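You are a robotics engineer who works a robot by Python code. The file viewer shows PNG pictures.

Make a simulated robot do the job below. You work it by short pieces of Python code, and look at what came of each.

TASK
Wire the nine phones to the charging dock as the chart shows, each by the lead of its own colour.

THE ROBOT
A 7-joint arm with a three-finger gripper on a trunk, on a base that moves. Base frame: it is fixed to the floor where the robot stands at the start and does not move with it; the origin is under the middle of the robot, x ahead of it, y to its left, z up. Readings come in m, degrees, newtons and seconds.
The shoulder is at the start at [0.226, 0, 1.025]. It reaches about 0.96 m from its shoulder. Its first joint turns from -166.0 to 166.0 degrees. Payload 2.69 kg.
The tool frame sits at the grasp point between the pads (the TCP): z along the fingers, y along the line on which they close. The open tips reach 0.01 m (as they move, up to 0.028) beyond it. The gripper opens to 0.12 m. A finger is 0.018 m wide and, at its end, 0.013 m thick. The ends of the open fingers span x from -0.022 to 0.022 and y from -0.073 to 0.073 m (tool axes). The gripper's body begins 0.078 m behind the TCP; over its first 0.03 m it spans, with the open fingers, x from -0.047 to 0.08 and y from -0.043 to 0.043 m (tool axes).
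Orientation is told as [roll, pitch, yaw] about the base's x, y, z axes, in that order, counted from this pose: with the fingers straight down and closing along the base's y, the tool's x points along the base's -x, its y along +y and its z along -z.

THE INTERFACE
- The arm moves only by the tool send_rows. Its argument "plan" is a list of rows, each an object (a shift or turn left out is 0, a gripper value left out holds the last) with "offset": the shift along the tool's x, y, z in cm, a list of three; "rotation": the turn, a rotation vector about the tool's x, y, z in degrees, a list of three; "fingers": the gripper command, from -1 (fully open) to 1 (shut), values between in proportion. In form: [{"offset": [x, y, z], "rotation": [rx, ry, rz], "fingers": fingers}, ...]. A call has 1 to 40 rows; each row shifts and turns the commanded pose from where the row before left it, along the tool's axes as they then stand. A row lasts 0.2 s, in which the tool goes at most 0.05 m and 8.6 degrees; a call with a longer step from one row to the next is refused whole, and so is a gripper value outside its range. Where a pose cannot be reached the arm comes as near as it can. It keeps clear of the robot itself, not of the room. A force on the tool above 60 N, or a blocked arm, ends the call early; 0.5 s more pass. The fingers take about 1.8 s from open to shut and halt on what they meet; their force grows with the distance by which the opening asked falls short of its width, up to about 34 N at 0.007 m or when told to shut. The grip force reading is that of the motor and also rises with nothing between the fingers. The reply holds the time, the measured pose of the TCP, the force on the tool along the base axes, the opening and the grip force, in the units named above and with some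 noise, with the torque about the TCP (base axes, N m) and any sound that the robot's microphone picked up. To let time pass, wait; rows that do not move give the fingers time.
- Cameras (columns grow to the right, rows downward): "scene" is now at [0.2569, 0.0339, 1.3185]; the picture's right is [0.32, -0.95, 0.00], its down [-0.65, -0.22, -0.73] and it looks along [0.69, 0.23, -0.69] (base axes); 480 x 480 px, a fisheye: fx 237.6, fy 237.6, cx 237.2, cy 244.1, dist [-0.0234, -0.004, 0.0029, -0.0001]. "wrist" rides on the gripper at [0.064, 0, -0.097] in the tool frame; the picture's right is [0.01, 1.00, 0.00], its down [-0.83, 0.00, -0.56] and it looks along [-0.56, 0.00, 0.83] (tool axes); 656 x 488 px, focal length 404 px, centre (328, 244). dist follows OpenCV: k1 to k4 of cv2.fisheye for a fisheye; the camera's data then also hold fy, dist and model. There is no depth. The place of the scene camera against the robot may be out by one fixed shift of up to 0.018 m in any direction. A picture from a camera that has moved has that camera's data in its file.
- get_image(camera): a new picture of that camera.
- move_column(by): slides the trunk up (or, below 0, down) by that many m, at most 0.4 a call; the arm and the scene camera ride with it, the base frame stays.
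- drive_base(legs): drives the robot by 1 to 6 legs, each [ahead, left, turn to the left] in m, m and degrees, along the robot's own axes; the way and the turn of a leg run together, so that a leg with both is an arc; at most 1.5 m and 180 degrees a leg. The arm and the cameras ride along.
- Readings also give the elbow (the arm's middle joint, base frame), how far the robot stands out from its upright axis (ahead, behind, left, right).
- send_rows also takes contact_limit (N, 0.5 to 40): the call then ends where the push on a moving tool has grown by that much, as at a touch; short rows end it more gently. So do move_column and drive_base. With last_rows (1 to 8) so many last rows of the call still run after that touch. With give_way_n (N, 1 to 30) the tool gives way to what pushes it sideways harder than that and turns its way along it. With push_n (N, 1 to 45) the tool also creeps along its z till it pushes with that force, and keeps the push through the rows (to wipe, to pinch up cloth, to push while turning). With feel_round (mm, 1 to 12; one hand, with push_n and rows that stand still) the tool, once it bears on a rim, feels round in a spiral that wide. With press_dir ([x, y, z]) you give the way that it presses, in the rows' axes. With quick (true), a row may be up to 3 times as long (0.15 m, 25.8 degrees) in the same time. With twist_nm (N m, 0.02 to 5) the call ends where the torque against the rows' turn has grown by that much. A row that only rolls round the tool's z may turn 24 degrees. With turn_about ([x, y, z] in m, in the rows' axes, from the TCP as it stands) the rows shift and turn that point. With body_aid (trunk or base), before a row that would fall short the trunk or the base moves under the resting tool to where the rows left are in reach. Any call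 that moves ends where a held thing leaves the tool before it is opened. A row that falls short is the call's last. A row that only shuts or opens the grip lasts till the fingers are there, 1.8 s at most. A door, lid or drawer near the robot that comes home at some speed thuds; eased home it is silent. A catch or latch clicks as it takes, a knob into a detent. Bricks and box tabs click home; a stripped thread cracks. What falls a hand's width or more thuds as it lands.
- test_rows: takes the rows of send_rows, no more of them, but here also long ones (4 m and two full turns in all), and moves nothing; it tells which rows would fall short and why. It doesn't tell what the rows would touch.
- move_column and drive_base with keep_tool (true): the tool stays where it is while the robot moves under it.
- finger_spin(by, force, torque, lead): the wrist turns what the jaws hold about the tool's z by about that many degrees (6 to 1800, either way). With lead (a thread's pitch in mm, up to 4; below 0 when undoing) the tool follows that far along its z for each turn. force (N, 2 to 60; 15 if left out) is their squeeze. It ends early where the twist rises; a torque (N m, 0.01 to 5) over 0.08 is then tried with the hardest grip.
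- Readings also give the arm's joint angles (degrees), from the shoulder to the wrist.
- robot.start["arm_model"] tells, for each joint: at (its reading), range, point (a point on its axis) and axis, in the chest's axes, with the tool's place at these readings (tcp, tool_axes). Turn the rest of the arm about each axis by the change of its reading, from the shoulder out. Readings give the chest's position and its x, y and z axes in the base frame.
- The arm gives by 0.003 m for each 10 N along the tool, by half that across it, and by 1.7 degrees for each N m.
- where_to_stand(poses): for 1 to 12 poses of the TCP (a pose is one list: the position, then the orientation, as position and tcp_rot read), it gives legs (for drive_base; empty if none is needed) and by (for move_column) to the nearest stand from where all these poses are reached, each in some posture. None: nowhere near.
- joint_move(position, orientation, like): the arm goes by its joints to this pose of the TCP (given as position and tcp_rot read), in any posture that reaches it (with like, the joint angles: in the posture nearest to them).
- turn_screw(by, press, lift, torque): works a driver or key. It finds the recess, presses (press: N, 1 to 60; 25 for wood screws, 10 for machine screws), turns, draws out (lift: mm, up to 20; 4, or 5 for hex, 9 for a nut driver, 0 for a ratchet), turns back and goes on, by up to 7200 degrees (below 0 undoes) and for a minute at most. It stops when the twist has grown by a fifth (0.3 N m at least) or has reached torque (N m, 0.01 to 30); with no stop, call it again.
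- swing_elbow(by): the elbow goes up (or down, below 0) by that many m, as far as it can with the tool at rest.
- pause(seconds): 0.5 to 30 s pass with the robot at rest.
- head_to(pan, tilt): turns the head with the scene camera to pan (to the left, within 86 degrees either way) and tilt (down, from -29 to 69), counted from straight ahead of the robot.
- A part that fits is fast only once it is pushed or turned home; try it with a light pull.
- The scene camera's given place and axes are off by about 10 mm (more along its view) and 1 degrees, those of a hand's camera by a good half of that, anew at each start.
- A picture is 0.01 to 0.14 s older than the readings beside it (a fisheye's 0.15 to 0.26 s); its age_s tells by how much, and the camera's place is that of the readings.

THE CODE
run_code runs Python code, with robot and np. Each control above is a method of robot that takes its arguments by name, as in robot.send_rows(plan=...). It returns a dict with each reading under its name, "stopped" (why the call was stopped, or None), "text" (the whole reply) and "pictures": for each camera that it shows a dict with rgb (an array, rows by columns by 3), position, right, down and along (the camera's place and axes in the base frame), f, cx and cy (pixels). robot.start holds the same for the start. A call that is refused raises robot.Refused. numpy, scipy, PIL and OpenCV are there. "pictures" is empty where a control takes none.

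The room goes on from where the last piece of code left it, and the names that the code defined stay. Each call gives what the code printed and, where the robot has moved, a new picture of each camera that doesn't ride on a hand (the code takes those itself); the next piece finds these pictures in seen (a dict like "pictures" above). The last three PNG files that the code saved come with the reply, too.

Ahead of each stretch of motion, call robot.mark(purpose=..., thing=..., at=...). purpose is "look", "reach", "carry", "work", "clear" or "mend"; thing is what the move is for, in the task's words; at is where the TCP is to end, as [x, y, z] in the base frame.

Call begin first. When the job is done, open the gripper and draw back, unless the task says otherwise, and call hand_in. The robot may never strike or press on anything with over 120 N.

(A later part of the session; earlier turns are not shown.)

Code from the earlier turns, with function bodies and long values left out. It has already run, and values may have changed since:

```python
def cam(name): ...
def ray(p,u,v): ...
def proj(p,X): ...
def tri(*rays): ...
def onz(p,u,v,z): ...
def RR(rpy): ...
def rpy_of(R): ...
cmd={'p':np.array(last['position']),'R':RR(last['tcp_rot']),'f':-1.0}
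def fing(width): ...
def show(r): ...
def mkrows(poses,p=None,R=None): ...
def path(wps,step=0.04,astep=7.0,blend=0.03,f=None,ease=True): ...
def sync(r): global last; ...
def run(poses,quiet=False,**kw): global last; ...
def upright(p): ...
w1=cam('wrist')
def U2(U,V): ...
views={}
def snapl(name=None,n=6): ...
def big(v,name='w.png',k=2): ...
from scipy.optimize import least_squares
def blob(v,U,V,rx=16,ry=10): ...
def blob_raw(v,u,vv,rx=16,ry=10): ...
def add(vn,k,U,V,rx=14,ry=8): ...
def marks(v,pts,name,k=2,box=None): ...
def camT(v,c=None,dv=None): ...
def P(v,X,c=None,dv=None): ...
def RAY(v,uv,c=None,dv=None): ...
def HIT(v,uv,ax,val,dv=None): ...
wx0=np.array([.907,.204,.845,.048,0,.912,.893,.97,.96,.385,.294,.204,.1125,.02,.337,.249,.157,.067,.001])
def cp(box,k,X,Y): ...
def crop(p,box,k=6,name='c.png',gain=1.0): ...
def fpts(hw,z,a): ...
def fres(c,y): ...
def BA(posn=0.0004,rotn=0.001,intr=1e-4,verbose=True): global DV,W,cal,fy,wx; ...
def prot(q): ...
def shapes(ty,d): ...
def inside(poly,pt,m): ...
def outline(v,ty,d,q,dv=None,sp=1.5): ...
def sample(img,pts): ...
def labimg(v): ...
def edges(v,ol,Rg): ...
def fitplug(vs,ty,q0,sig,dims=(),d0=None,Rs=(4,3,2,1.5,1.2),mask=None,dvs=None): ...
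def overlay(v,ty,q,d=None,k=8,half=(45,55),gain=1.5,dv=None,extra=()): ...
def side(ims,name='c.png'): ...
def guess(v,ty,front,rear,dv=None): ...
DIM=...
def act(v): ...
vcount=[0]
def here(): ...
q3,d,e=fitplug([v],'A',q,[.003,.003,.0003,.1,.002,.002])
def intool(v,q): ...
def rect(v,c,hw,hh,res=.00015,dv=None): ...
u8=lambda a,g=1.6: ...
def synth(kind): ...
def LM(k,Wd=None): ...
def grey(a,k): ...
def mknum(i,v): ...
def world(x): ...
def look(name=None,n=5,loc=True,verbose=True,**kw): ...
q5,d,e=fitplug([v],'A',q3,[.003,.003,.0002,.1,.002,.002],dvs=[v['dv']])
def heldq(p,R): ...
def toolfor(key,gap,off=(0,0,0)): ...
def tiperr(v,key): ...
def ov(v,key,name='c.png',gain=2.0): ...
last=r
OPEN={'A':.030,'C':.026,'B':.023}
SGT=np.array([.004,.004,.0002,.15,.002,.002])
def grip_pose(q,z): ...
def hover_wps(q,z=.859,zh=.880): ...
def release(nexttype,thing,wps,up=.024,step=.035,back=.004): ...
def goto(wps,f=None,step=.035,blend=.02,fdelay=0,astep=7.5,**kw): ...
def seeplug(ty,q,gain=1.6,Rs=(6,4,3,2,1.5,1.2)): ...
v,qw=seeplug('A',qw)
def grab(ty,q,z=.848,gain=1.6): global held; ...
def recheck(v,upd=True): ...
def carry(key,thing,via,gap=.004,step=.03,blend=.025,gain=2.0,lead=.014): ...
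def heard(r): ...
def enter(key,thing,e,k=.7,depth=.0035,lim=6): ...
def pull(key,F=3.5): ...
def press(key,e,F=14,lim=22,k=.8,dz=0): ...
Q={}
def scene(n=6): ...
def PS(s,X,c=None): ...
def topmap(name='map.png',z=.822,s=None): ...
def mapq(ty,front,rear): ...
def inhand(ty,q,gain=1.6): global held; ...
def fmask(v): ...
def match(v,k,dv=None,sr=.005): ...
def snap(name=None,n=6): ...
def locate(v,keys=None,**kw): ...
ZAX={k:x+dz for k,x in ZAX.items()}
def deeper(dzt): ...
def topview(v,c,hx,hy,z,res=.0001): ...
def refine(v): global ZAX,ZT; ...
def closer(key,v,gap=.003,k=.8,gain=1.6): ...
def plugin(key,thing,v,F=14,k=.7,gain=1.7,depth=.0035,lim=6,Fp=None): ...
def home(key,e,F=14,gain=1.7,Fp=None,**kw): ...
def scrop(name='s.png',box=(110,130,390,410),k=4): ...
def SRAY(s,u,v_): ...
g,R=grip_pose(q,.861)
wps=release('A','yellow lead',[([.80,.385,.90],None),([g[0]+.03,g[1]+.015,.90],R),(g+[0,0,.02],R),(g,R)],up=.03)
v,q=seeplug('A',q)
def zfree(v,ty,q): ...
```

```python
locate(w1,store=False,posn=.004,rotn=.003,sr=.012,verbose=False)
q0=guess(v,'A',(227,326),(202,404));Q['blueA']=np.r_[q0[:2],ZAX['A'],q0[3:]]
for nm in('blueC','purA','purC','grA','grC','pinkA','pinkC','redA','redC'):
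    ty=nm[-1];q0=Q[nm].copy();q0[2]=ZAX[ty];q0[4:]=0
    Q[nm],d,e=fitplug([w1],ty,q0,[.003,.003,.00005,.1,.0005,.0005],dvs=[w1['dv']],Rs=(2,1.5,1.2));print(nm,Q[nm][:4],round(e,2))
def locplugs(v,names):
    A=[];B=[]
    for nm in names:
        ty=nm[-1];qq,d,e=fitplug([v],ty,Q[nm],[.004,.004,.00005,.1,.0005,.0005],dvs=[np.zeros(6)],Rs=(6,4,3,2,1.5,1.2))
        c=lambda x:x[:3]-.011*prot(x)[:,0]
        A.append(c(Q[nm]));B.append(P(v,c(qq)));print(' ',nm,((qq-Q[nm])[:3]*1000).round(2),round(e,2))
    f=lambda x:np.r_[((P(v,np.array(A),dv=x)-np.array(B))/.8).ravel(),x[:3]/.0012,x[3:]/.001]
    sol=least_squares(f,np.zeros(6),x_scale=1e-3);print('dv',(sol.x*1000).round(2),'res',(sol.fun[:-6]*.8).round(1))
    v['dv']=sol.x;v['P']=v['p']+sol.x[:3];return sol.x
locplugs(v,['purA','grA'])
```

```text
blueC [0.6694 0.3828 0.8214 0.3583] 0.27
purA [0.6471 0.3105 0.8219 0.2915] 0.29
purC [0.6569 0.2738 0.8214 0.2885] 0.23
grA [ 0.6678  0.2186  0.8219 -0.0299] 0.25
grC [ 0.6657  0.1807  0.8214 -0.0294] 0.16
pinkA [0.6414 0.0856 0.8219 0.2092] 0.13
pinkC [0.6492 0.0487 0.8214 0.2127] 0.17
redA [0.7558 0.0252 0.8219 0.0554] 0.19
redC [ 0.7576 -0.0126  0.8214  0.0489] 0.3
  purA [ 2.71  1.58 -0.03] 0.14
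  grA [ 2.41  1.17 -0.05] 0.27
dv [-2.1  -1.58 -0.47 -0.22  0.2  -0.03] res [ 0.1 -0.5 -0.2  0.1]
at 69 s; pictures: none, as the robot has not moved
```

```python
def look(name=None,n=5,loc=True,verbose=True,**kw):
    vcount[0]+=1;name=name or 'v%d'%vcount[0]
    v=snap(name,n);v['name']=name;p,R=act(v);v['p'],v['R']=p,R;v['dv']=np.zeros(6);v['P'],v['RR']=p,R;v['got']={}
    if loc: locate(v,verbose=False,**kw)
    if len(v['got'])<2 and abs(cmd['p'][2]-p[2])<.004:
        v['dv']=np.zeros(6);v['dv'][2]=.6*(cmd['p'][2]-p[2]);v['P']=p+v['dv'][:3];v['RR']=R
    if verbose: print(name,'tool',v['P'],rpy_of(v['RR']).round(2),'minus cmd',((v['P']-cmd['p'])*1000).round(1),'dv',(v['dv'][:3]*1000).round(1),list(v['got']))
    cmd['p']=v['P'].copy();cmd['R']=v['RR'].copy()
    return v
v['dv']=np.array([0,0,.0004,0,0,0]);v['P']=v['p']+v['dv'][:3];cmd['p']=v['P'].copy()
q,d,e=fitplug([v],'A',q,SGT,dvs=[v['dv']])
v=grab('A',q,z=.8484);print(zfree(v,'A',heldq(v['P'],v['RR'])))
```

```text
t 69.8 p [0.6261, 0.3055, 0.849] rot [0.0, 0.2, 16.2] F [-0.7, 0.1, -0.6] T [-0.01, 0.02, 0.03] w 0.0301 0.0 stop None
t 70.8 p [0.6262, 0.3056, 0.849] rot [0.0, 0.2, 16.2] F [-0.8, 0.1, 0.3] T [0.02, 0.0, 0.01] w 0.0157 33.6 stop None
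no landmarks
v37 tool [0.6264 0.305  0.8485] [ 0.01  0.09 16.28] minus cmd [-0.9 -0.7  0.1] dv [ 0.   0.  -0.1] []
gripped [0.6491 0.3115 0.8223 0.274  0.0023 0.0002] shift mm [-1.02 -0.68  0.75] in tool [-0.0237 -0.0001  0.0261] yaw -0.58 res 0.3 w 0.0157
[np.float64(1.02), np.float64(0.86), np.float64(1.93)]
at 71 s; pictures: scene, w1.png, c.png
```

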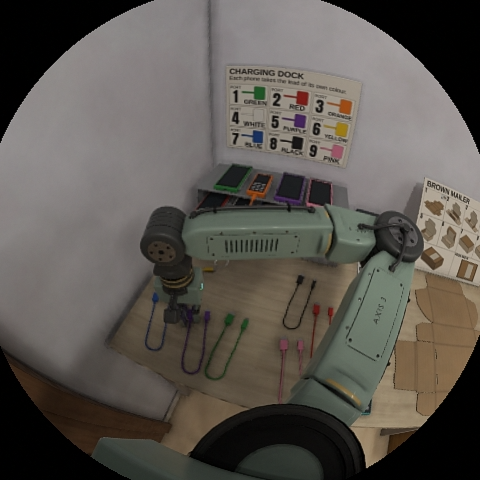

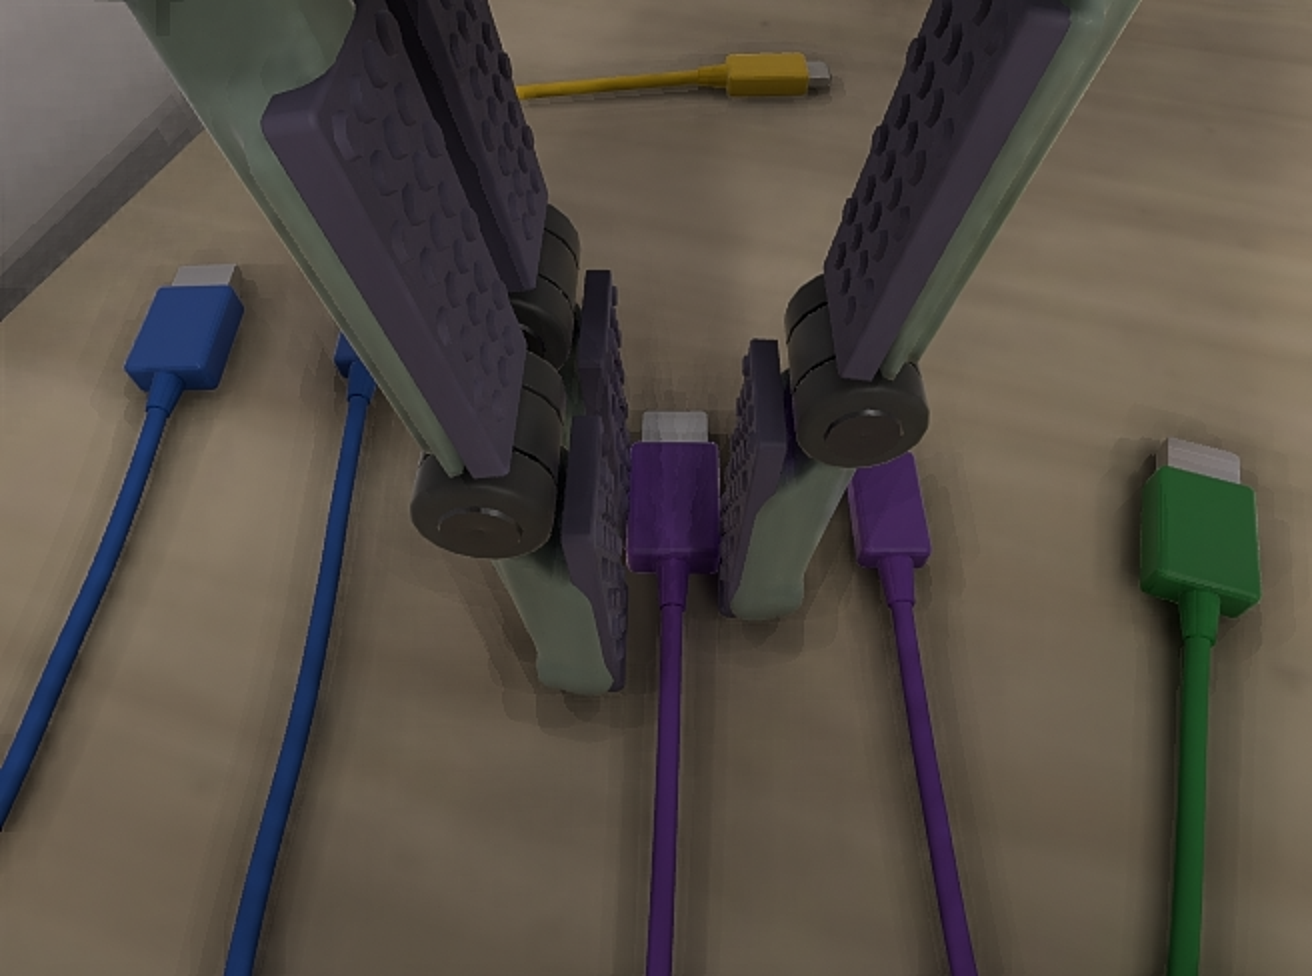

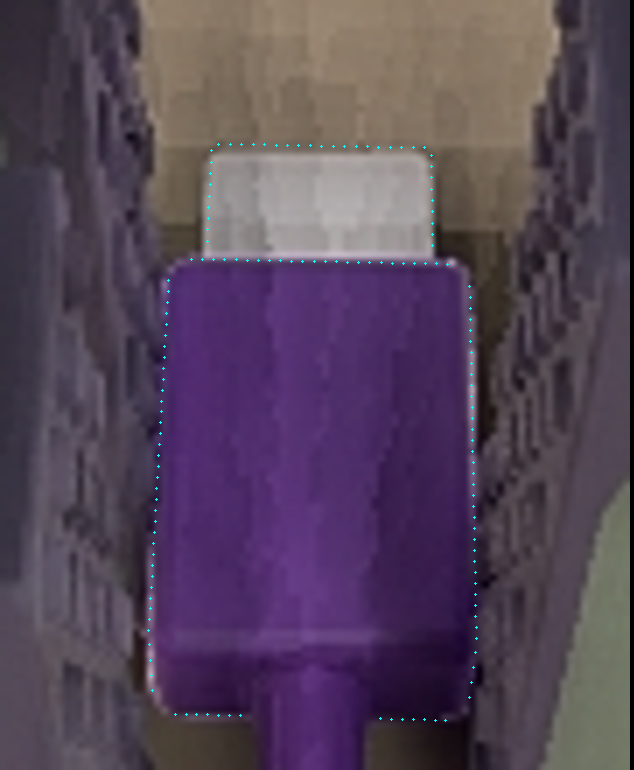

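```python
for zz in(1.12,1.135,1.15,1.17):
  for rl in(0,10):
    wps=[([.63,.305,.92],[0,0,12]),([.655,.30,zz],[rl,0,5]),([.825,.155,zz],[rl,0,0])]
    print(zz,rl,robot.test_rows(plan=mkrows(path(wps,step=.04,blend=.04)))['text'][:200])
```

```text
1.12 0 every row is in reach
1.12 10 every row is in reach
1.135 0 every row is in reach
1.135 10 every row is in reach
1.15 0 every row is in reach
1.15 10 every row is in reach
1.17 0 every row is in reach
1.17 10 every row is in reach
at 71 s; pictures: scene
```

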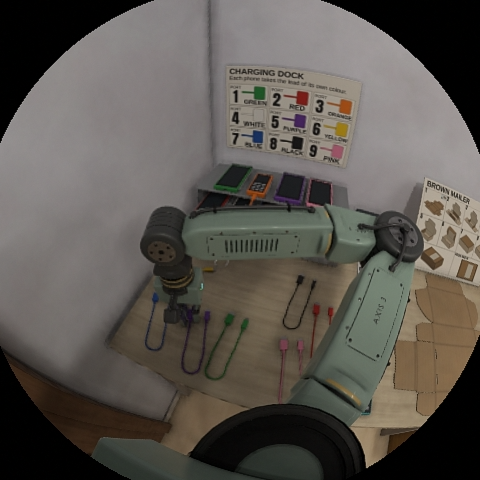

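```python
robot.mark(purpose='carry',thing='purple lead to dock port 5',at=[.87,.209,.872])
goto([([.63,.305,.92],[0,0,12]),([.65,.30,1.17],[0,0,5]),([.80,.17,1.17],[0,0,0])],blend=.05,step=.035)
s=scrop();v=look();big(v)
```

```text
t 74.6 p [0.7996, 0.1705, 1.1689] rot [0.0, -0.1, 0.0] F [-0.4, -0.3, 0.3] T [0.02, -0.01, 0.05] w 0.0157 33.7 stop None
v38 tool [0.7978 0.1698 1.1686] [-0.01 -0.   -0.01] minus cmd [-2.2 -0.2 -1.4] dv [-0.9 -0.1  0. ] ['1', '2', '7', '8', '9', 'green', 'n2', 'n8', 'n9']
at 76 s; pictures: scene, s.png, w.png
```

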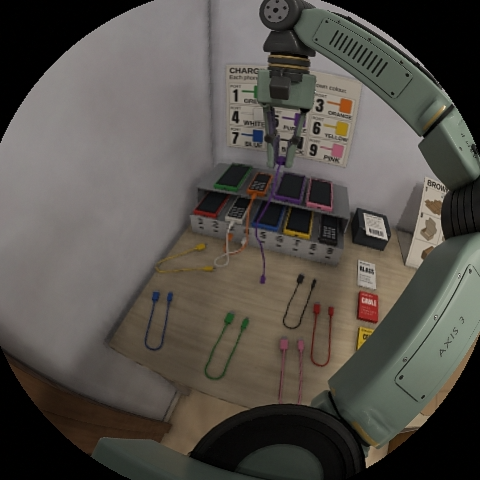

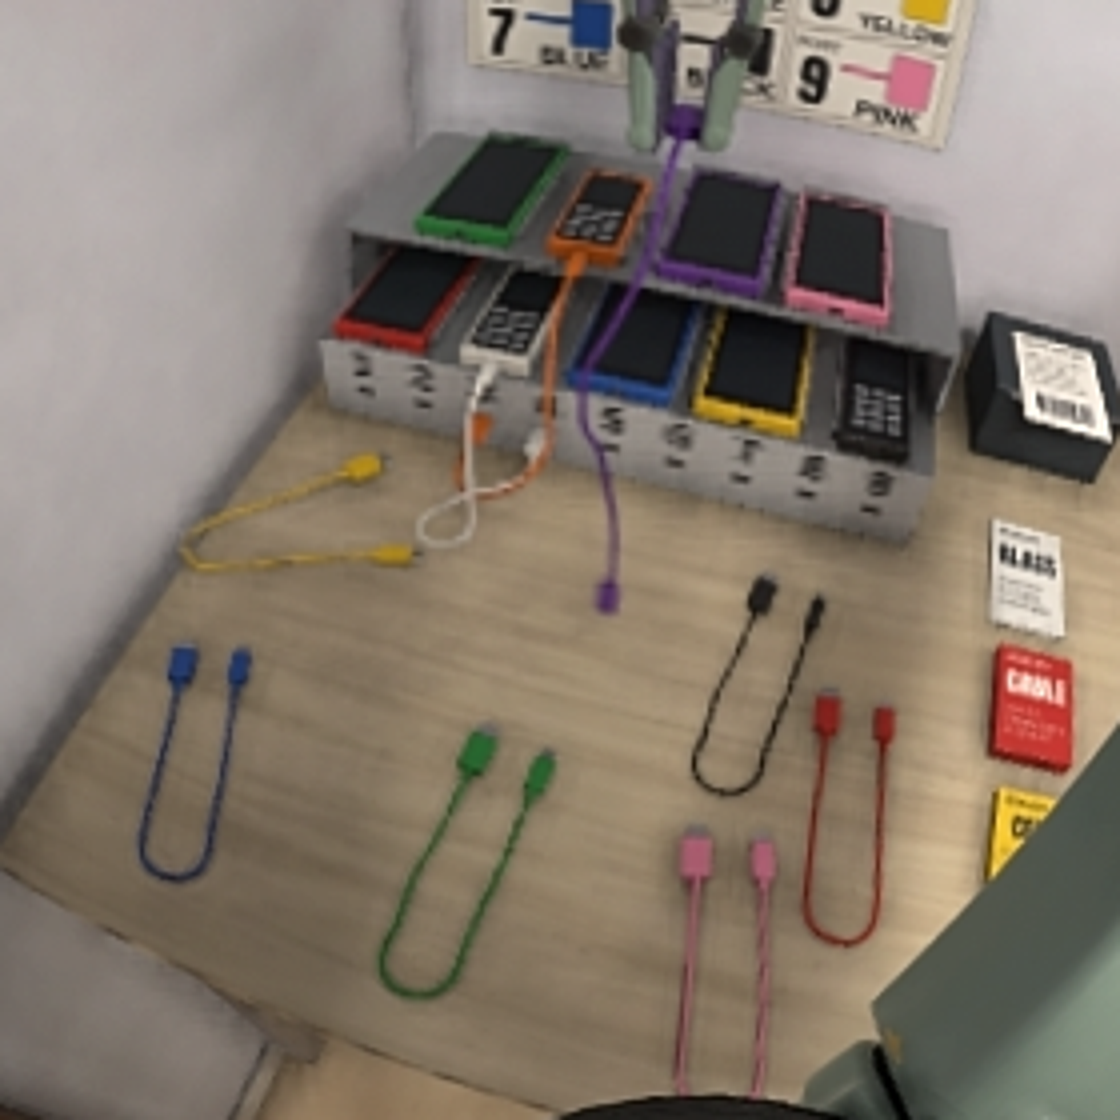

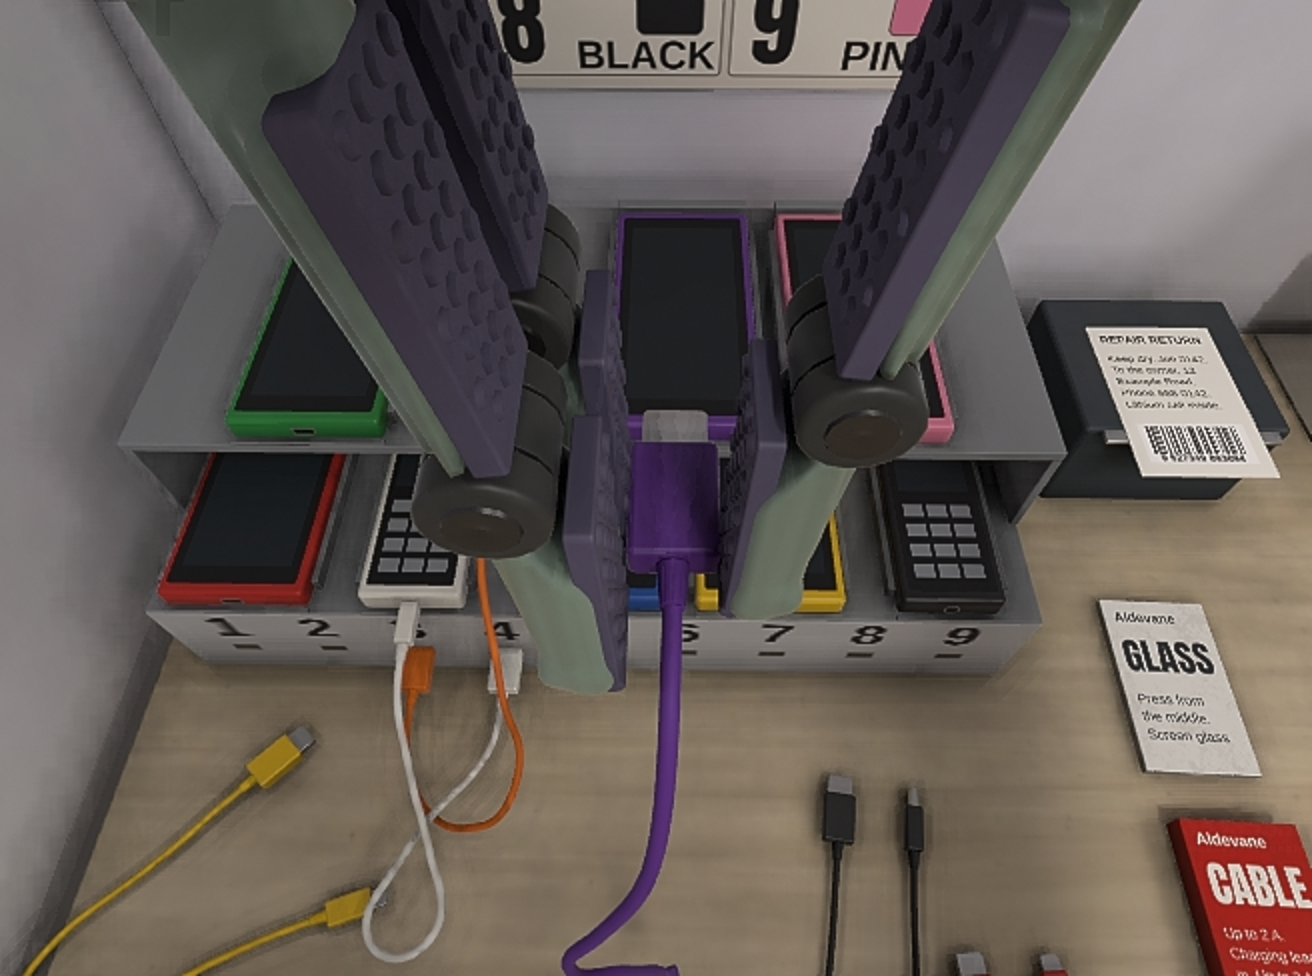

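```python
print('C plug',tri(SRAY(s,110+608/4,130+600/4),RAY(v,U2(660,985),dv=v['dv'])))
print('kink',tri(SRAY(s,110+582/4,130+405/4),RAY(v,U2(570,965),dv=v['dv'])))
print('black socket',HIT(v,U2(953,609),0,wx[5],v['dv']),HIT(w1,U2(833,374),0,wx[5],w1['dv']))
goto([([.905,.135,1.168],[0,0,0]),([.912,.132,1.135],[0,0,0])],blend=.02,step=.025)
s=scrop();v=look();big(v)
```

```text
C plug (array([0.7478, 0.1715, 0.8771]), [0.3, 0.3])
kink (array([0.7457, 0.1953, 1.0188]), [0.5, 0.5])
black socket [0.9085 0.0283 0.898 ] [0.9085 0.0286 0.8959]
t 77.6 p [0.9143, 0.1331, 1.1367] rot [-0.1, -0.1, -0.1] F [0.4, 0.2, 0.0] T [-0.01, -0.01, 0.0] w 0.0157 34.1 stop None
v39 tool [0.9126 0.1318 1.1377] [-0.03 -0.01 -0.02] minus cmd [ 0.6 -0.2  2.7] dv [-0.1  0.   1.2] ['5', '7', 'green', 'pink']
at 80 s; pictures: scene, s.png, w.png
```

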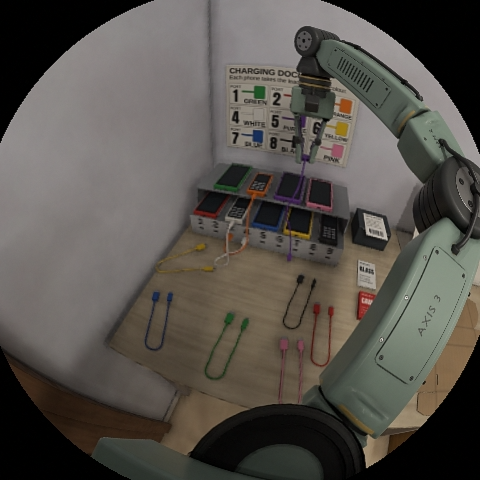

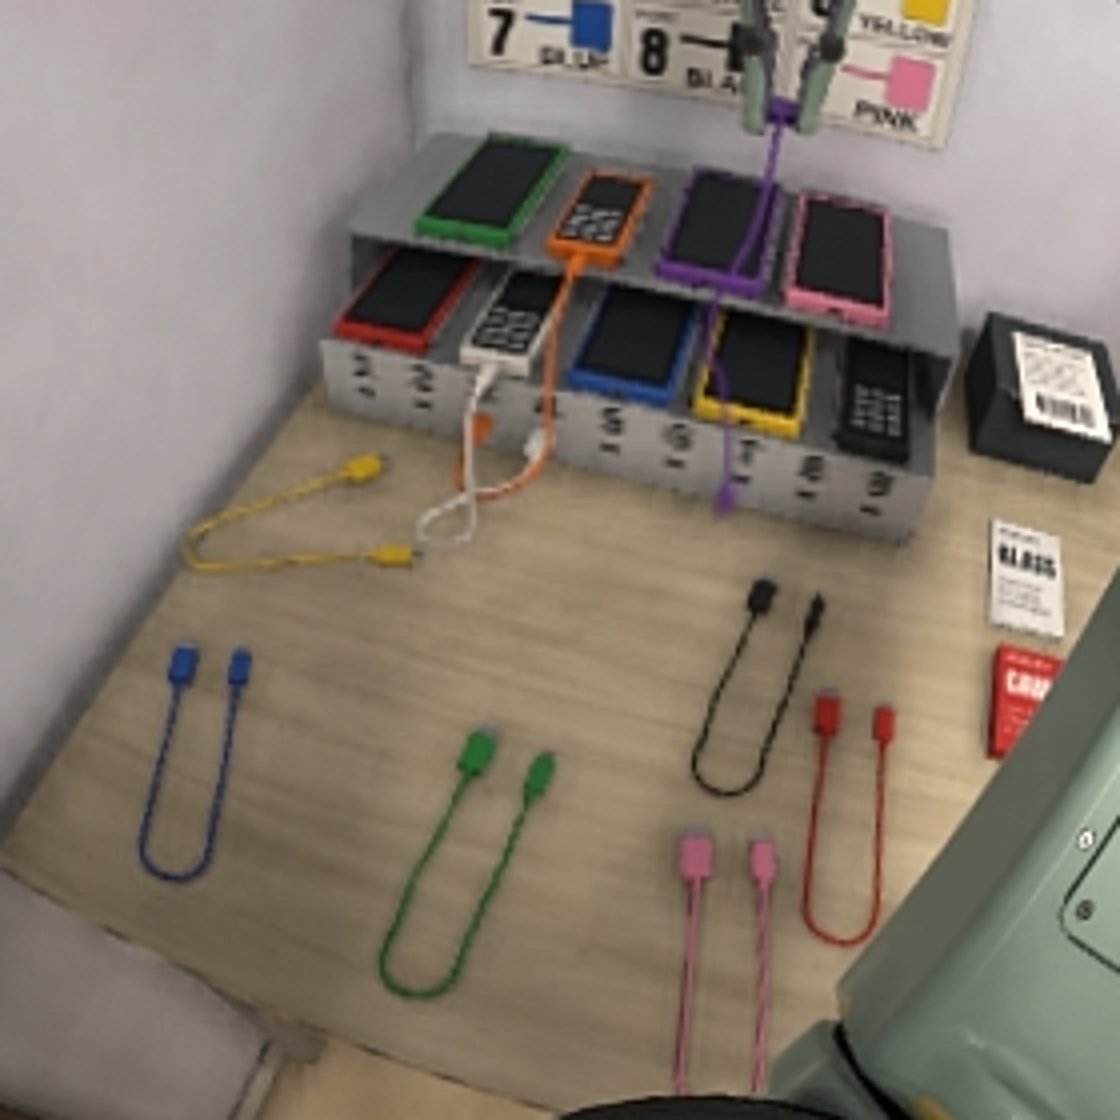

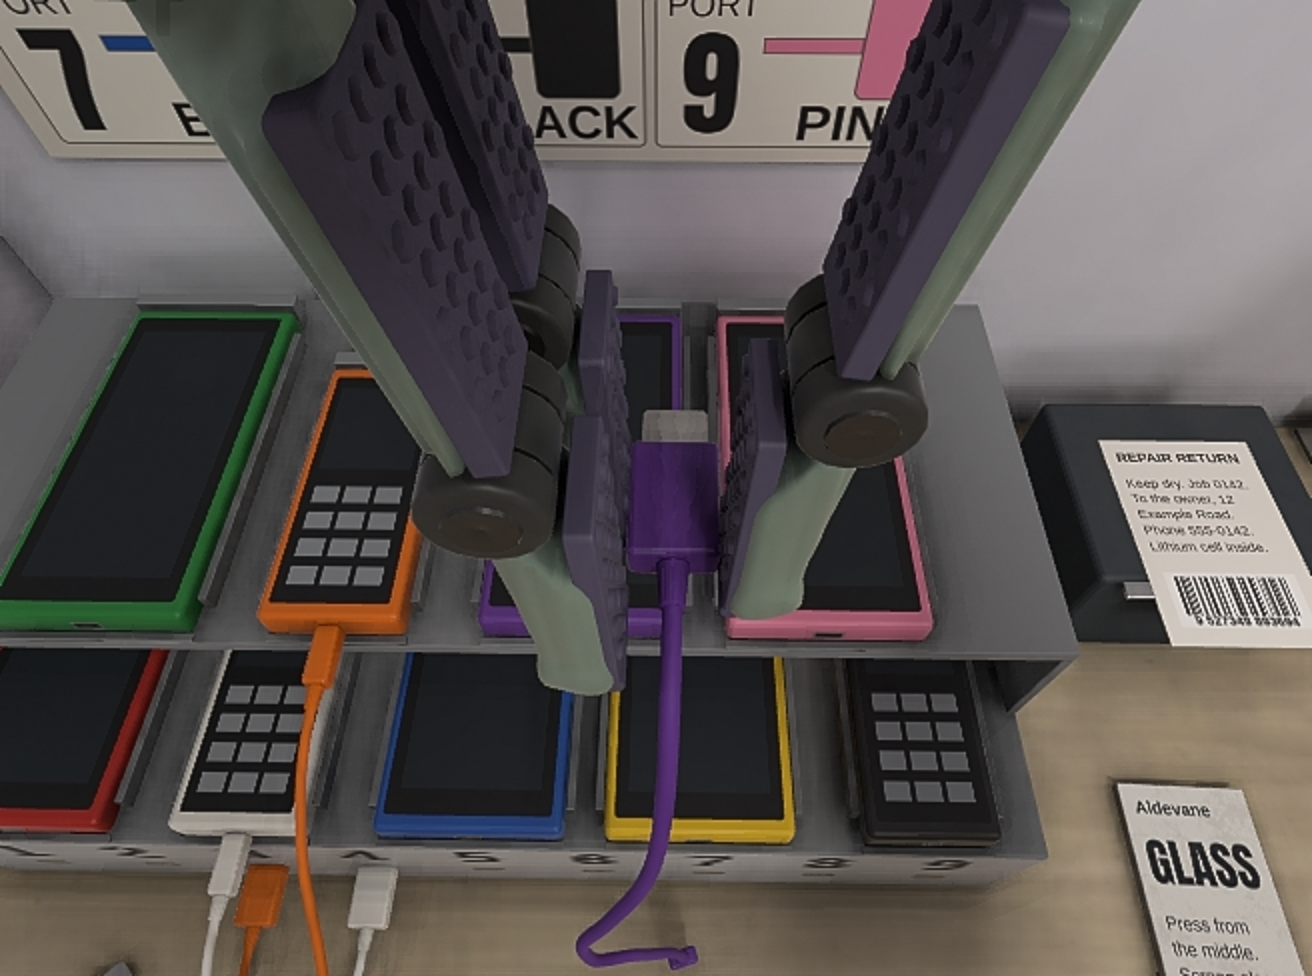

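```python
wx0[13]=.0284;wx[13]=.0284;W=world(wx)
goto([([.91,.13,1.112],[0,0,0]),([.845,.125,1.06],[0,0,0]),([.81,.15,.95],[0,0,0])],blend=.03,step=.022)
s=scrop();v=look();big(v)
```

```text
t 82.2 p [0.8115, 0.1489, 0.9515] rot [-0.1, -0.1, -0.1] F [-0.5, 0.0, 0.4] T [-0.02, -0.02, 0.0] w 0.0157 33.9 stop None
v40 tool [0.8115 0.149  0.9505] [-0.03  0.05 -0.01] minus cmd [ 1.5 -1.   0.5] dv [ 0.1 -1.8 -1.1] ['8', '9', 'yellow', 'n4', 'n6', 'n8', 'n9']
at 83 s; pictures: scene, s.png, w.png
```

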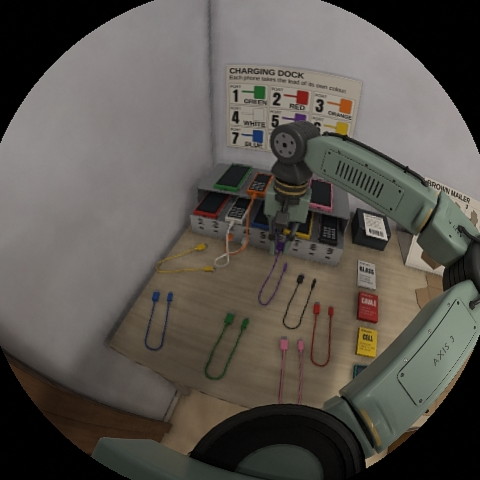

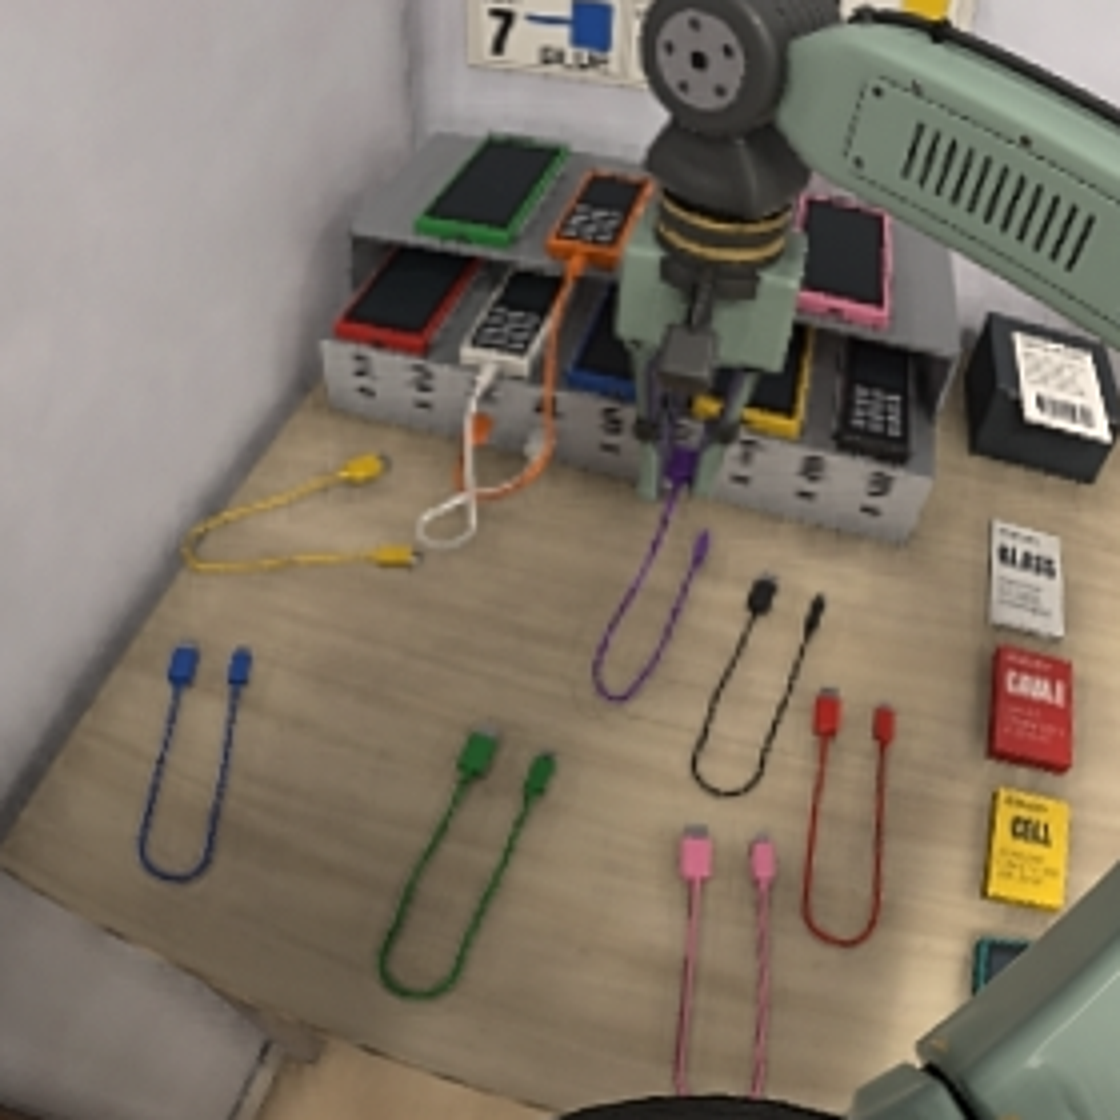

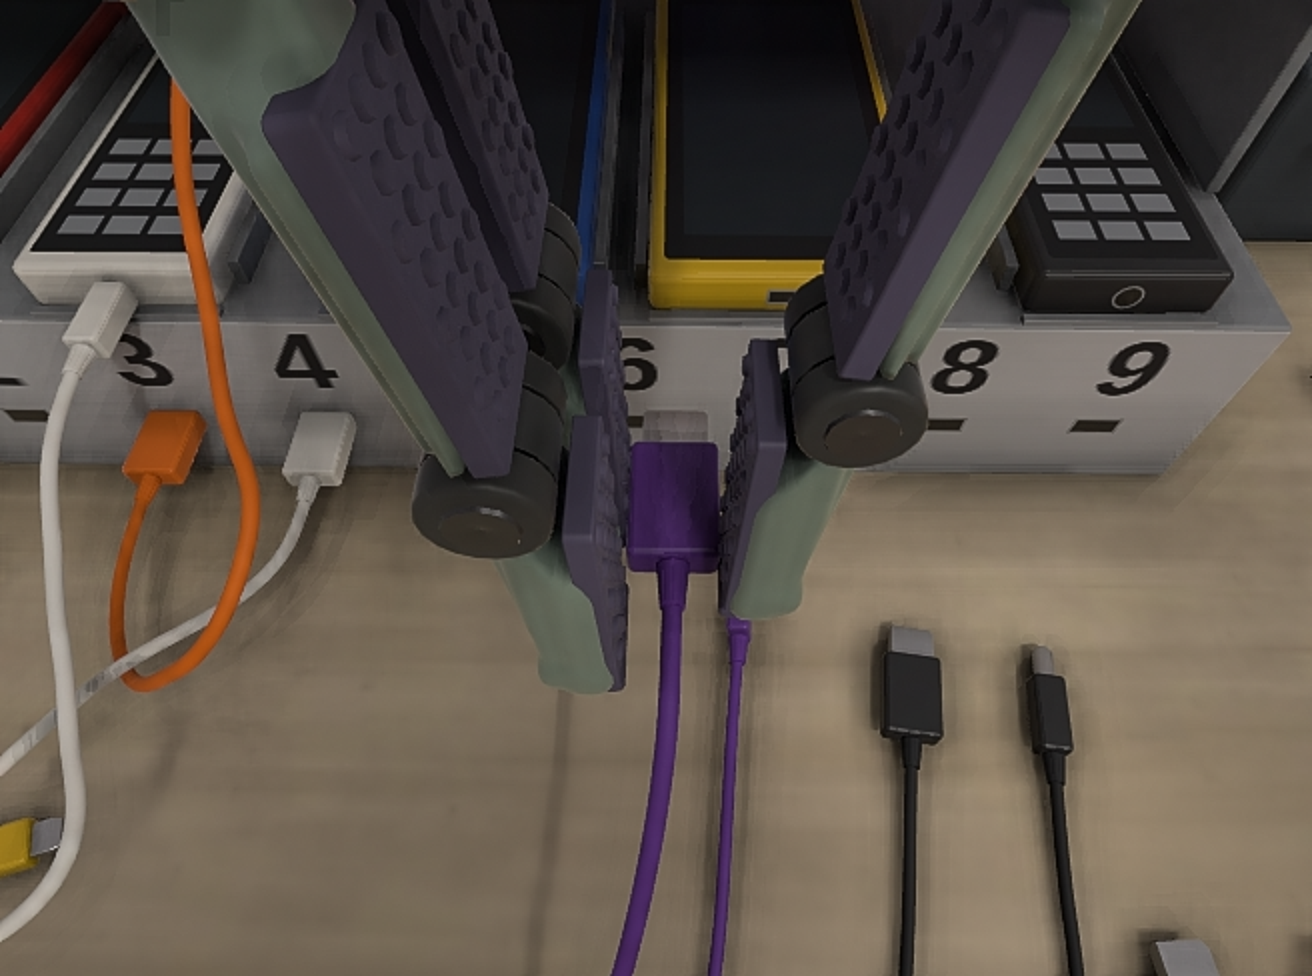

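```python
v=carry('5','purple lead to dock port 5',[([.825,.195,.882],[0,0,0])],step=.022,gain=1.8);topmap();
```

```text
t 84.7 p [0.8701, 0.209, 0.8715] rot [0.0, -0.2, 0.6] F [0.6, 0.8, -0.5] T [-0.01, 0.03, 0.0] w 0.0157 34.2 stop None
v41 tool [0.8698 0.2087 0.8697] [ 0.04 -0.3   0.51] minus cmd [ 1.1 -0.  -2.9] dv [-1.2 -0.1  0.1] ['5', '6', '7', 'yellow', 'n5', 'n6', 'n7']
tip - socket mm [-2.69 -0.11 -2.66] plug ypr [-0.07 -0.39  0.03]
in-hand shift mm [ 0.16  0.1  -0.02] yaw 0.42 res 0.18
at 85 s; pictures: scene, w1.png, c.png, map.png
```

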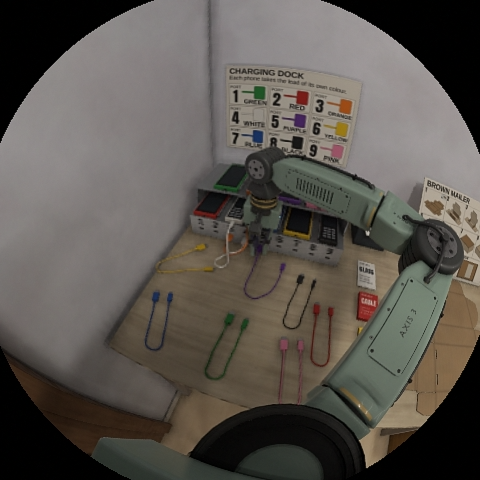

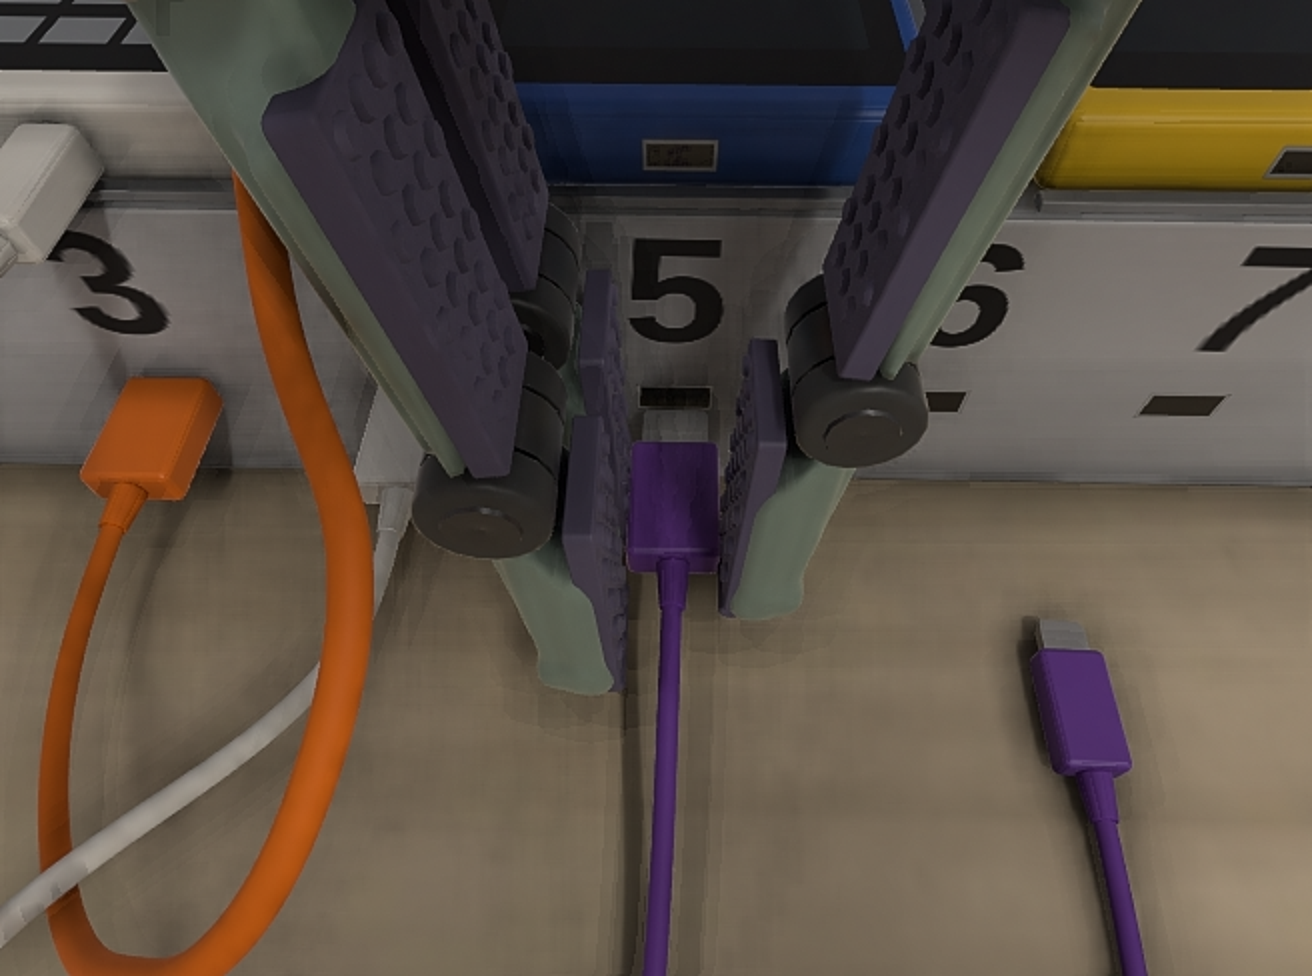

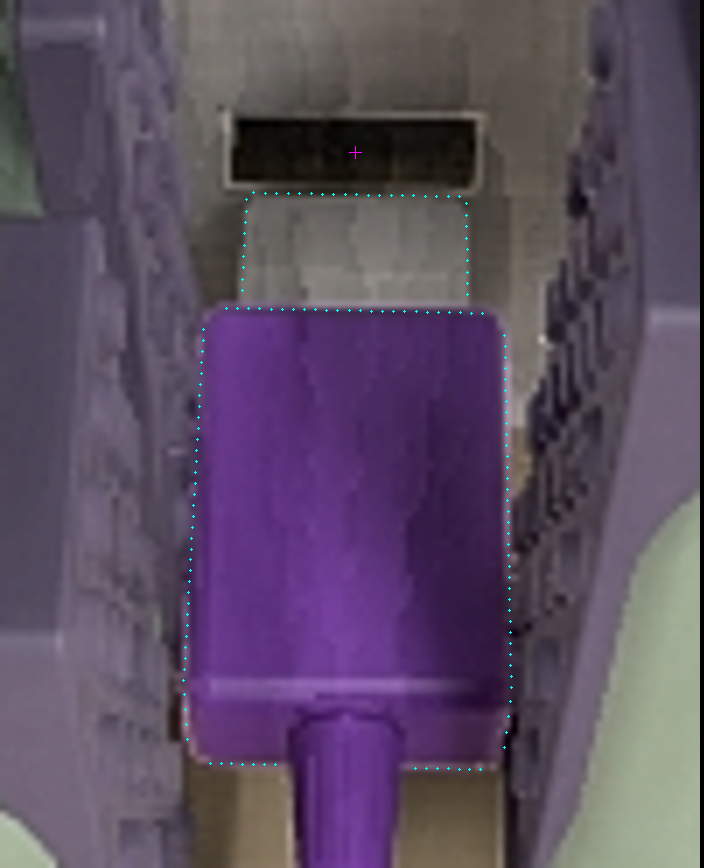

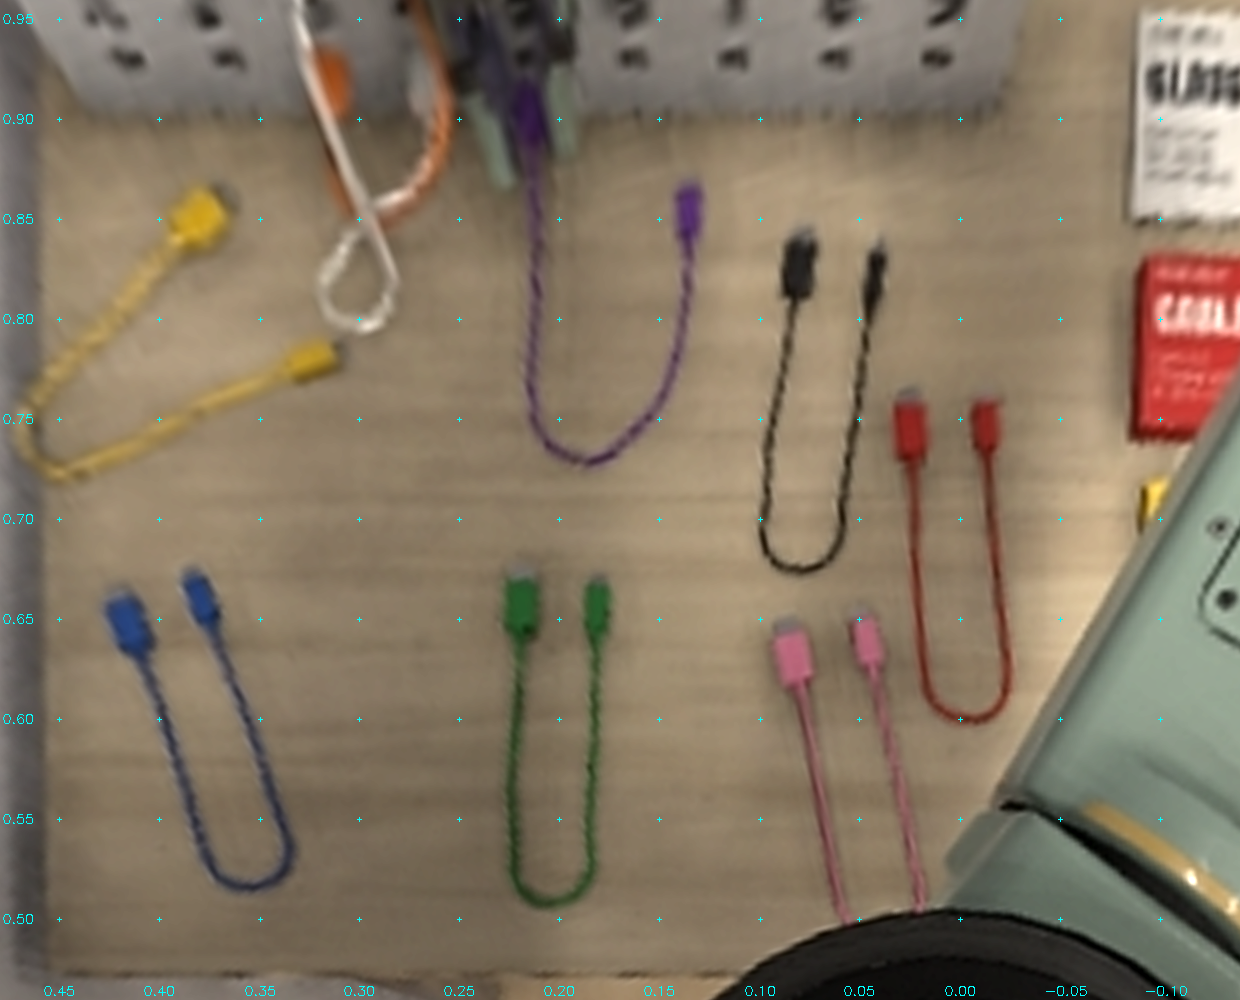

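```python
v=closer('5',v,gap=.002,k=.8,gain=1.8)
e=tiperr(v,'5')
if max(abs(e[1]),abs(e[2]))<1.0: v,e=plugin('5','purple lead into dock port 5',v,k=.6)
```

```text
tip - socket mm [-2.69 -0.11 -2.66] plug ypr [-0.07 -0.39  0.03]
t 85.4 p [0.8702, 0.2097, 0.8737] rot [0.0, -0.2, 0.6] F [-0.2, 0.4, -0.4] T [-0.01, -0.02, 0.01] w 0.0157 34.4 stop None
v42 tool [0.8701 0.2092 0.8723] [ 0.14 -0.22  0.54] minus cmd [-0.3  0.5  0.5] dv [-0.4  0.2 -0.5] ['6', '7', 'yellow', 'n5', 'n6', 'n7']
tip - socket mm [-2.37  0.5  -0.11] plug ypr [-0.04 -0.31  0.14]
tip - socket mm [-2.37  0.5  -0.11] plug ypr [-0.04 -0.31  0.14]
tip - socket mm [-2.37  0.5  -0.11] plug ypr [-0.04 -0.31  0.14]
t 86.5 p [0.8734, 0.2096, 0.8725] rot [0.1, 0.0, 0.4] F [-3.5, -0.5, 0.0] T [-0.01, 0.06, -0.01] w 0.0157 33.6 stop None
[]
v43 tool [0.8747 0.2092 0.872 ] [-0.13 -0.01  0.4 ] minus cmd [-1.3  0.3 -0.3] dv [-0.2  0.9  0.2] ['6', '7', 'n5', 'n6', 'n7']
tip - socket mm [ 2.09  0.25 -0.51] plug ypr [-0.18 -0.1  -0.14]
t 87.9 p [0.8824, 0.21, 0.873] rot [-0.1, 0.4, 0.7] F [-12.3, -0.8, 0.2] T [0.03, 0.33, 0.02] w 0.0157 33.9 stop None
['heard: snap'] None
v44 tool [0.8818 0.2091 0.8724] [-0.06  0.35  0.68] minus cmd [-3.7  0.1  0.3] dv [ 1.5  0.3 -1.1] ['6', '7', 'n5', 'n6', 'n7']
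tip - socket mm [ 9.08  0.35 -0.4 ] plug ypr [ 0.1   0.26 -0.07]
t 88.8 p [0.882, 0.21, 0.8725] rot [0.1, -0.5, 0.5] F [4.8, 2.6, -1.1] T [0.09, -0.09, 0.03] w 0.0157 34.3 stop None
[] [4.35, 1.39, -1.1]
v45 tool [0.8814 0.209  0.8719] [ 0.15 -0.6   0.59] minus cmd [ 5.9 -0.1 -0.5] dv [-0.7  0.1  0. ] ['6', '7', 'n5', 'n6', 'n7']
tip - socket mm [ 9.11  0.33 -0.32] plug ypr [ 0.01 -0.69  0.15]
HOME
at 89 s; pictures: scene, c.png
```

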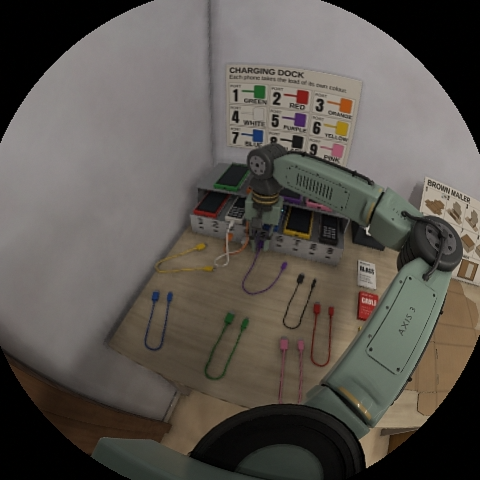

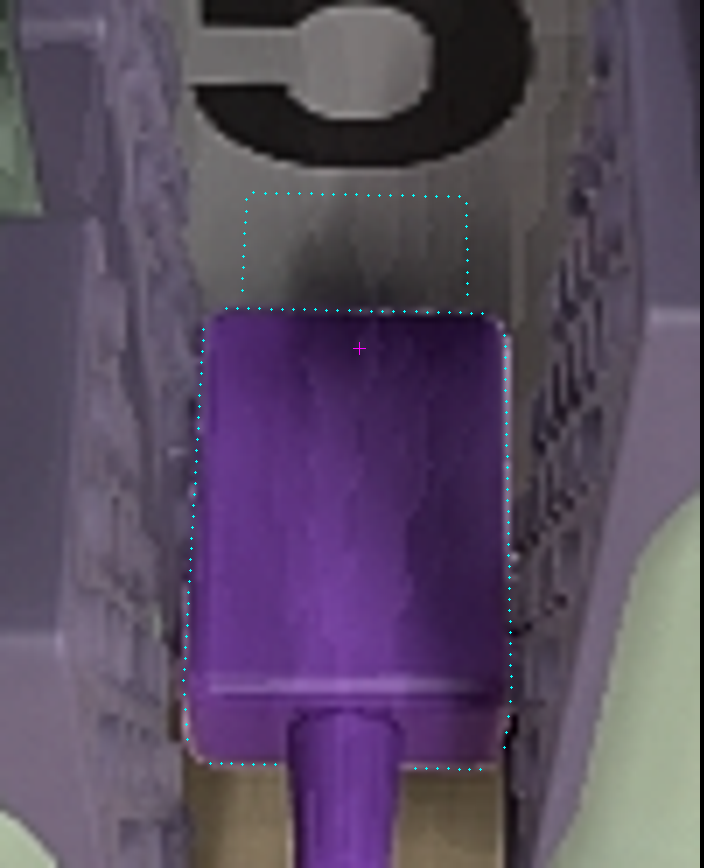

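```python
def guess(v,ty,front,rear,dv=None):
    dv=v['dv'] if dv is None else dv
    z=ZAX[ty]+DIM[ty]['H']/2;a=HIT(v,U2(*front),2,z,dv);b=HIT(v,U2(*rear),2,z,dv)
    return np.array([a[0],a[1],ZAX[ty],np.arctan2(*(a-b)[1::-1]),0,0])
x=views['v41'];q=guess(x,'C',(1067,651),(1095,766));q,d,e=fitplug([x],'C',q,SGT,dvs=[x['dv']]);print(q,e)
q,d,e=fitplug([v],'C',q,SGT,dvs=[v['dv']],Rs=(8,6,4,3,2,1.5,1.2));print(q,e)
g,R=grip_pose(q,.861)
wps=release('C','purple lead',[([g[0]+.005,g[1]+.005,.893],R),(g+[0,0,.015],R),(g,R)])
robot.mark(purpose='reach',thing='purple lead, phone plug',at=list(grip_pose(q,.848)[0]))
goto(wps,f=fing(OPEN['C']),fdelay=2,step=.03)
v,q=seeplug('C',q)
qq,d,e=fitplug([v,x],'C',q,[.004,.004,.002,.2,.002,.002],dims=('L','W','H','l','w'),dvs=[v['dv'],x['dv']]);print(qq,{k:round(float(x_)*1000,2) for k,x_ in d.items()},e)
```

```text
[ 0.8648  0.1345  0.8211 -0.0328 -0.0007  0.0001] 0.2149206804730317
[ 0.8685  0.13    0.8208 -0.1568 -0.0016  0.    ] 0.1709223694359138
t 91.6 p [0.8425, 0.135, 0.862] rot [-0.3, 0.6, -9.1] F [0.1, -1.1, 0.6] T [0.01, -0.02, 0.0] w 0.026 0.0 stop None
v46 tool [0.8427 0.134  0.8617] [-0.25  0.63 -8.95] minus cmd [-2.4  0.3  0.7] dv [-0.1 -1.  -0.4] ['7', '9', 'blue', 'n5', 'n9']
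plug [ 0.8685  0.1302  0.8209 -0.1551 -0.0013  0.0001] yaw -8.9 res 0.11 moved [-0.   0.3  0.1]
[ 0.8729  0.1295  0.8174 -0.15   -0.0004  0.0003] {'L': 25.66, 'W': 12.34, 'H': 2.56, 'l': 4.45, 'w': 8.64, 'h': 2.6} 0.18981336683719693
at 92 s; pictures: scene, w1.png, c.png
```

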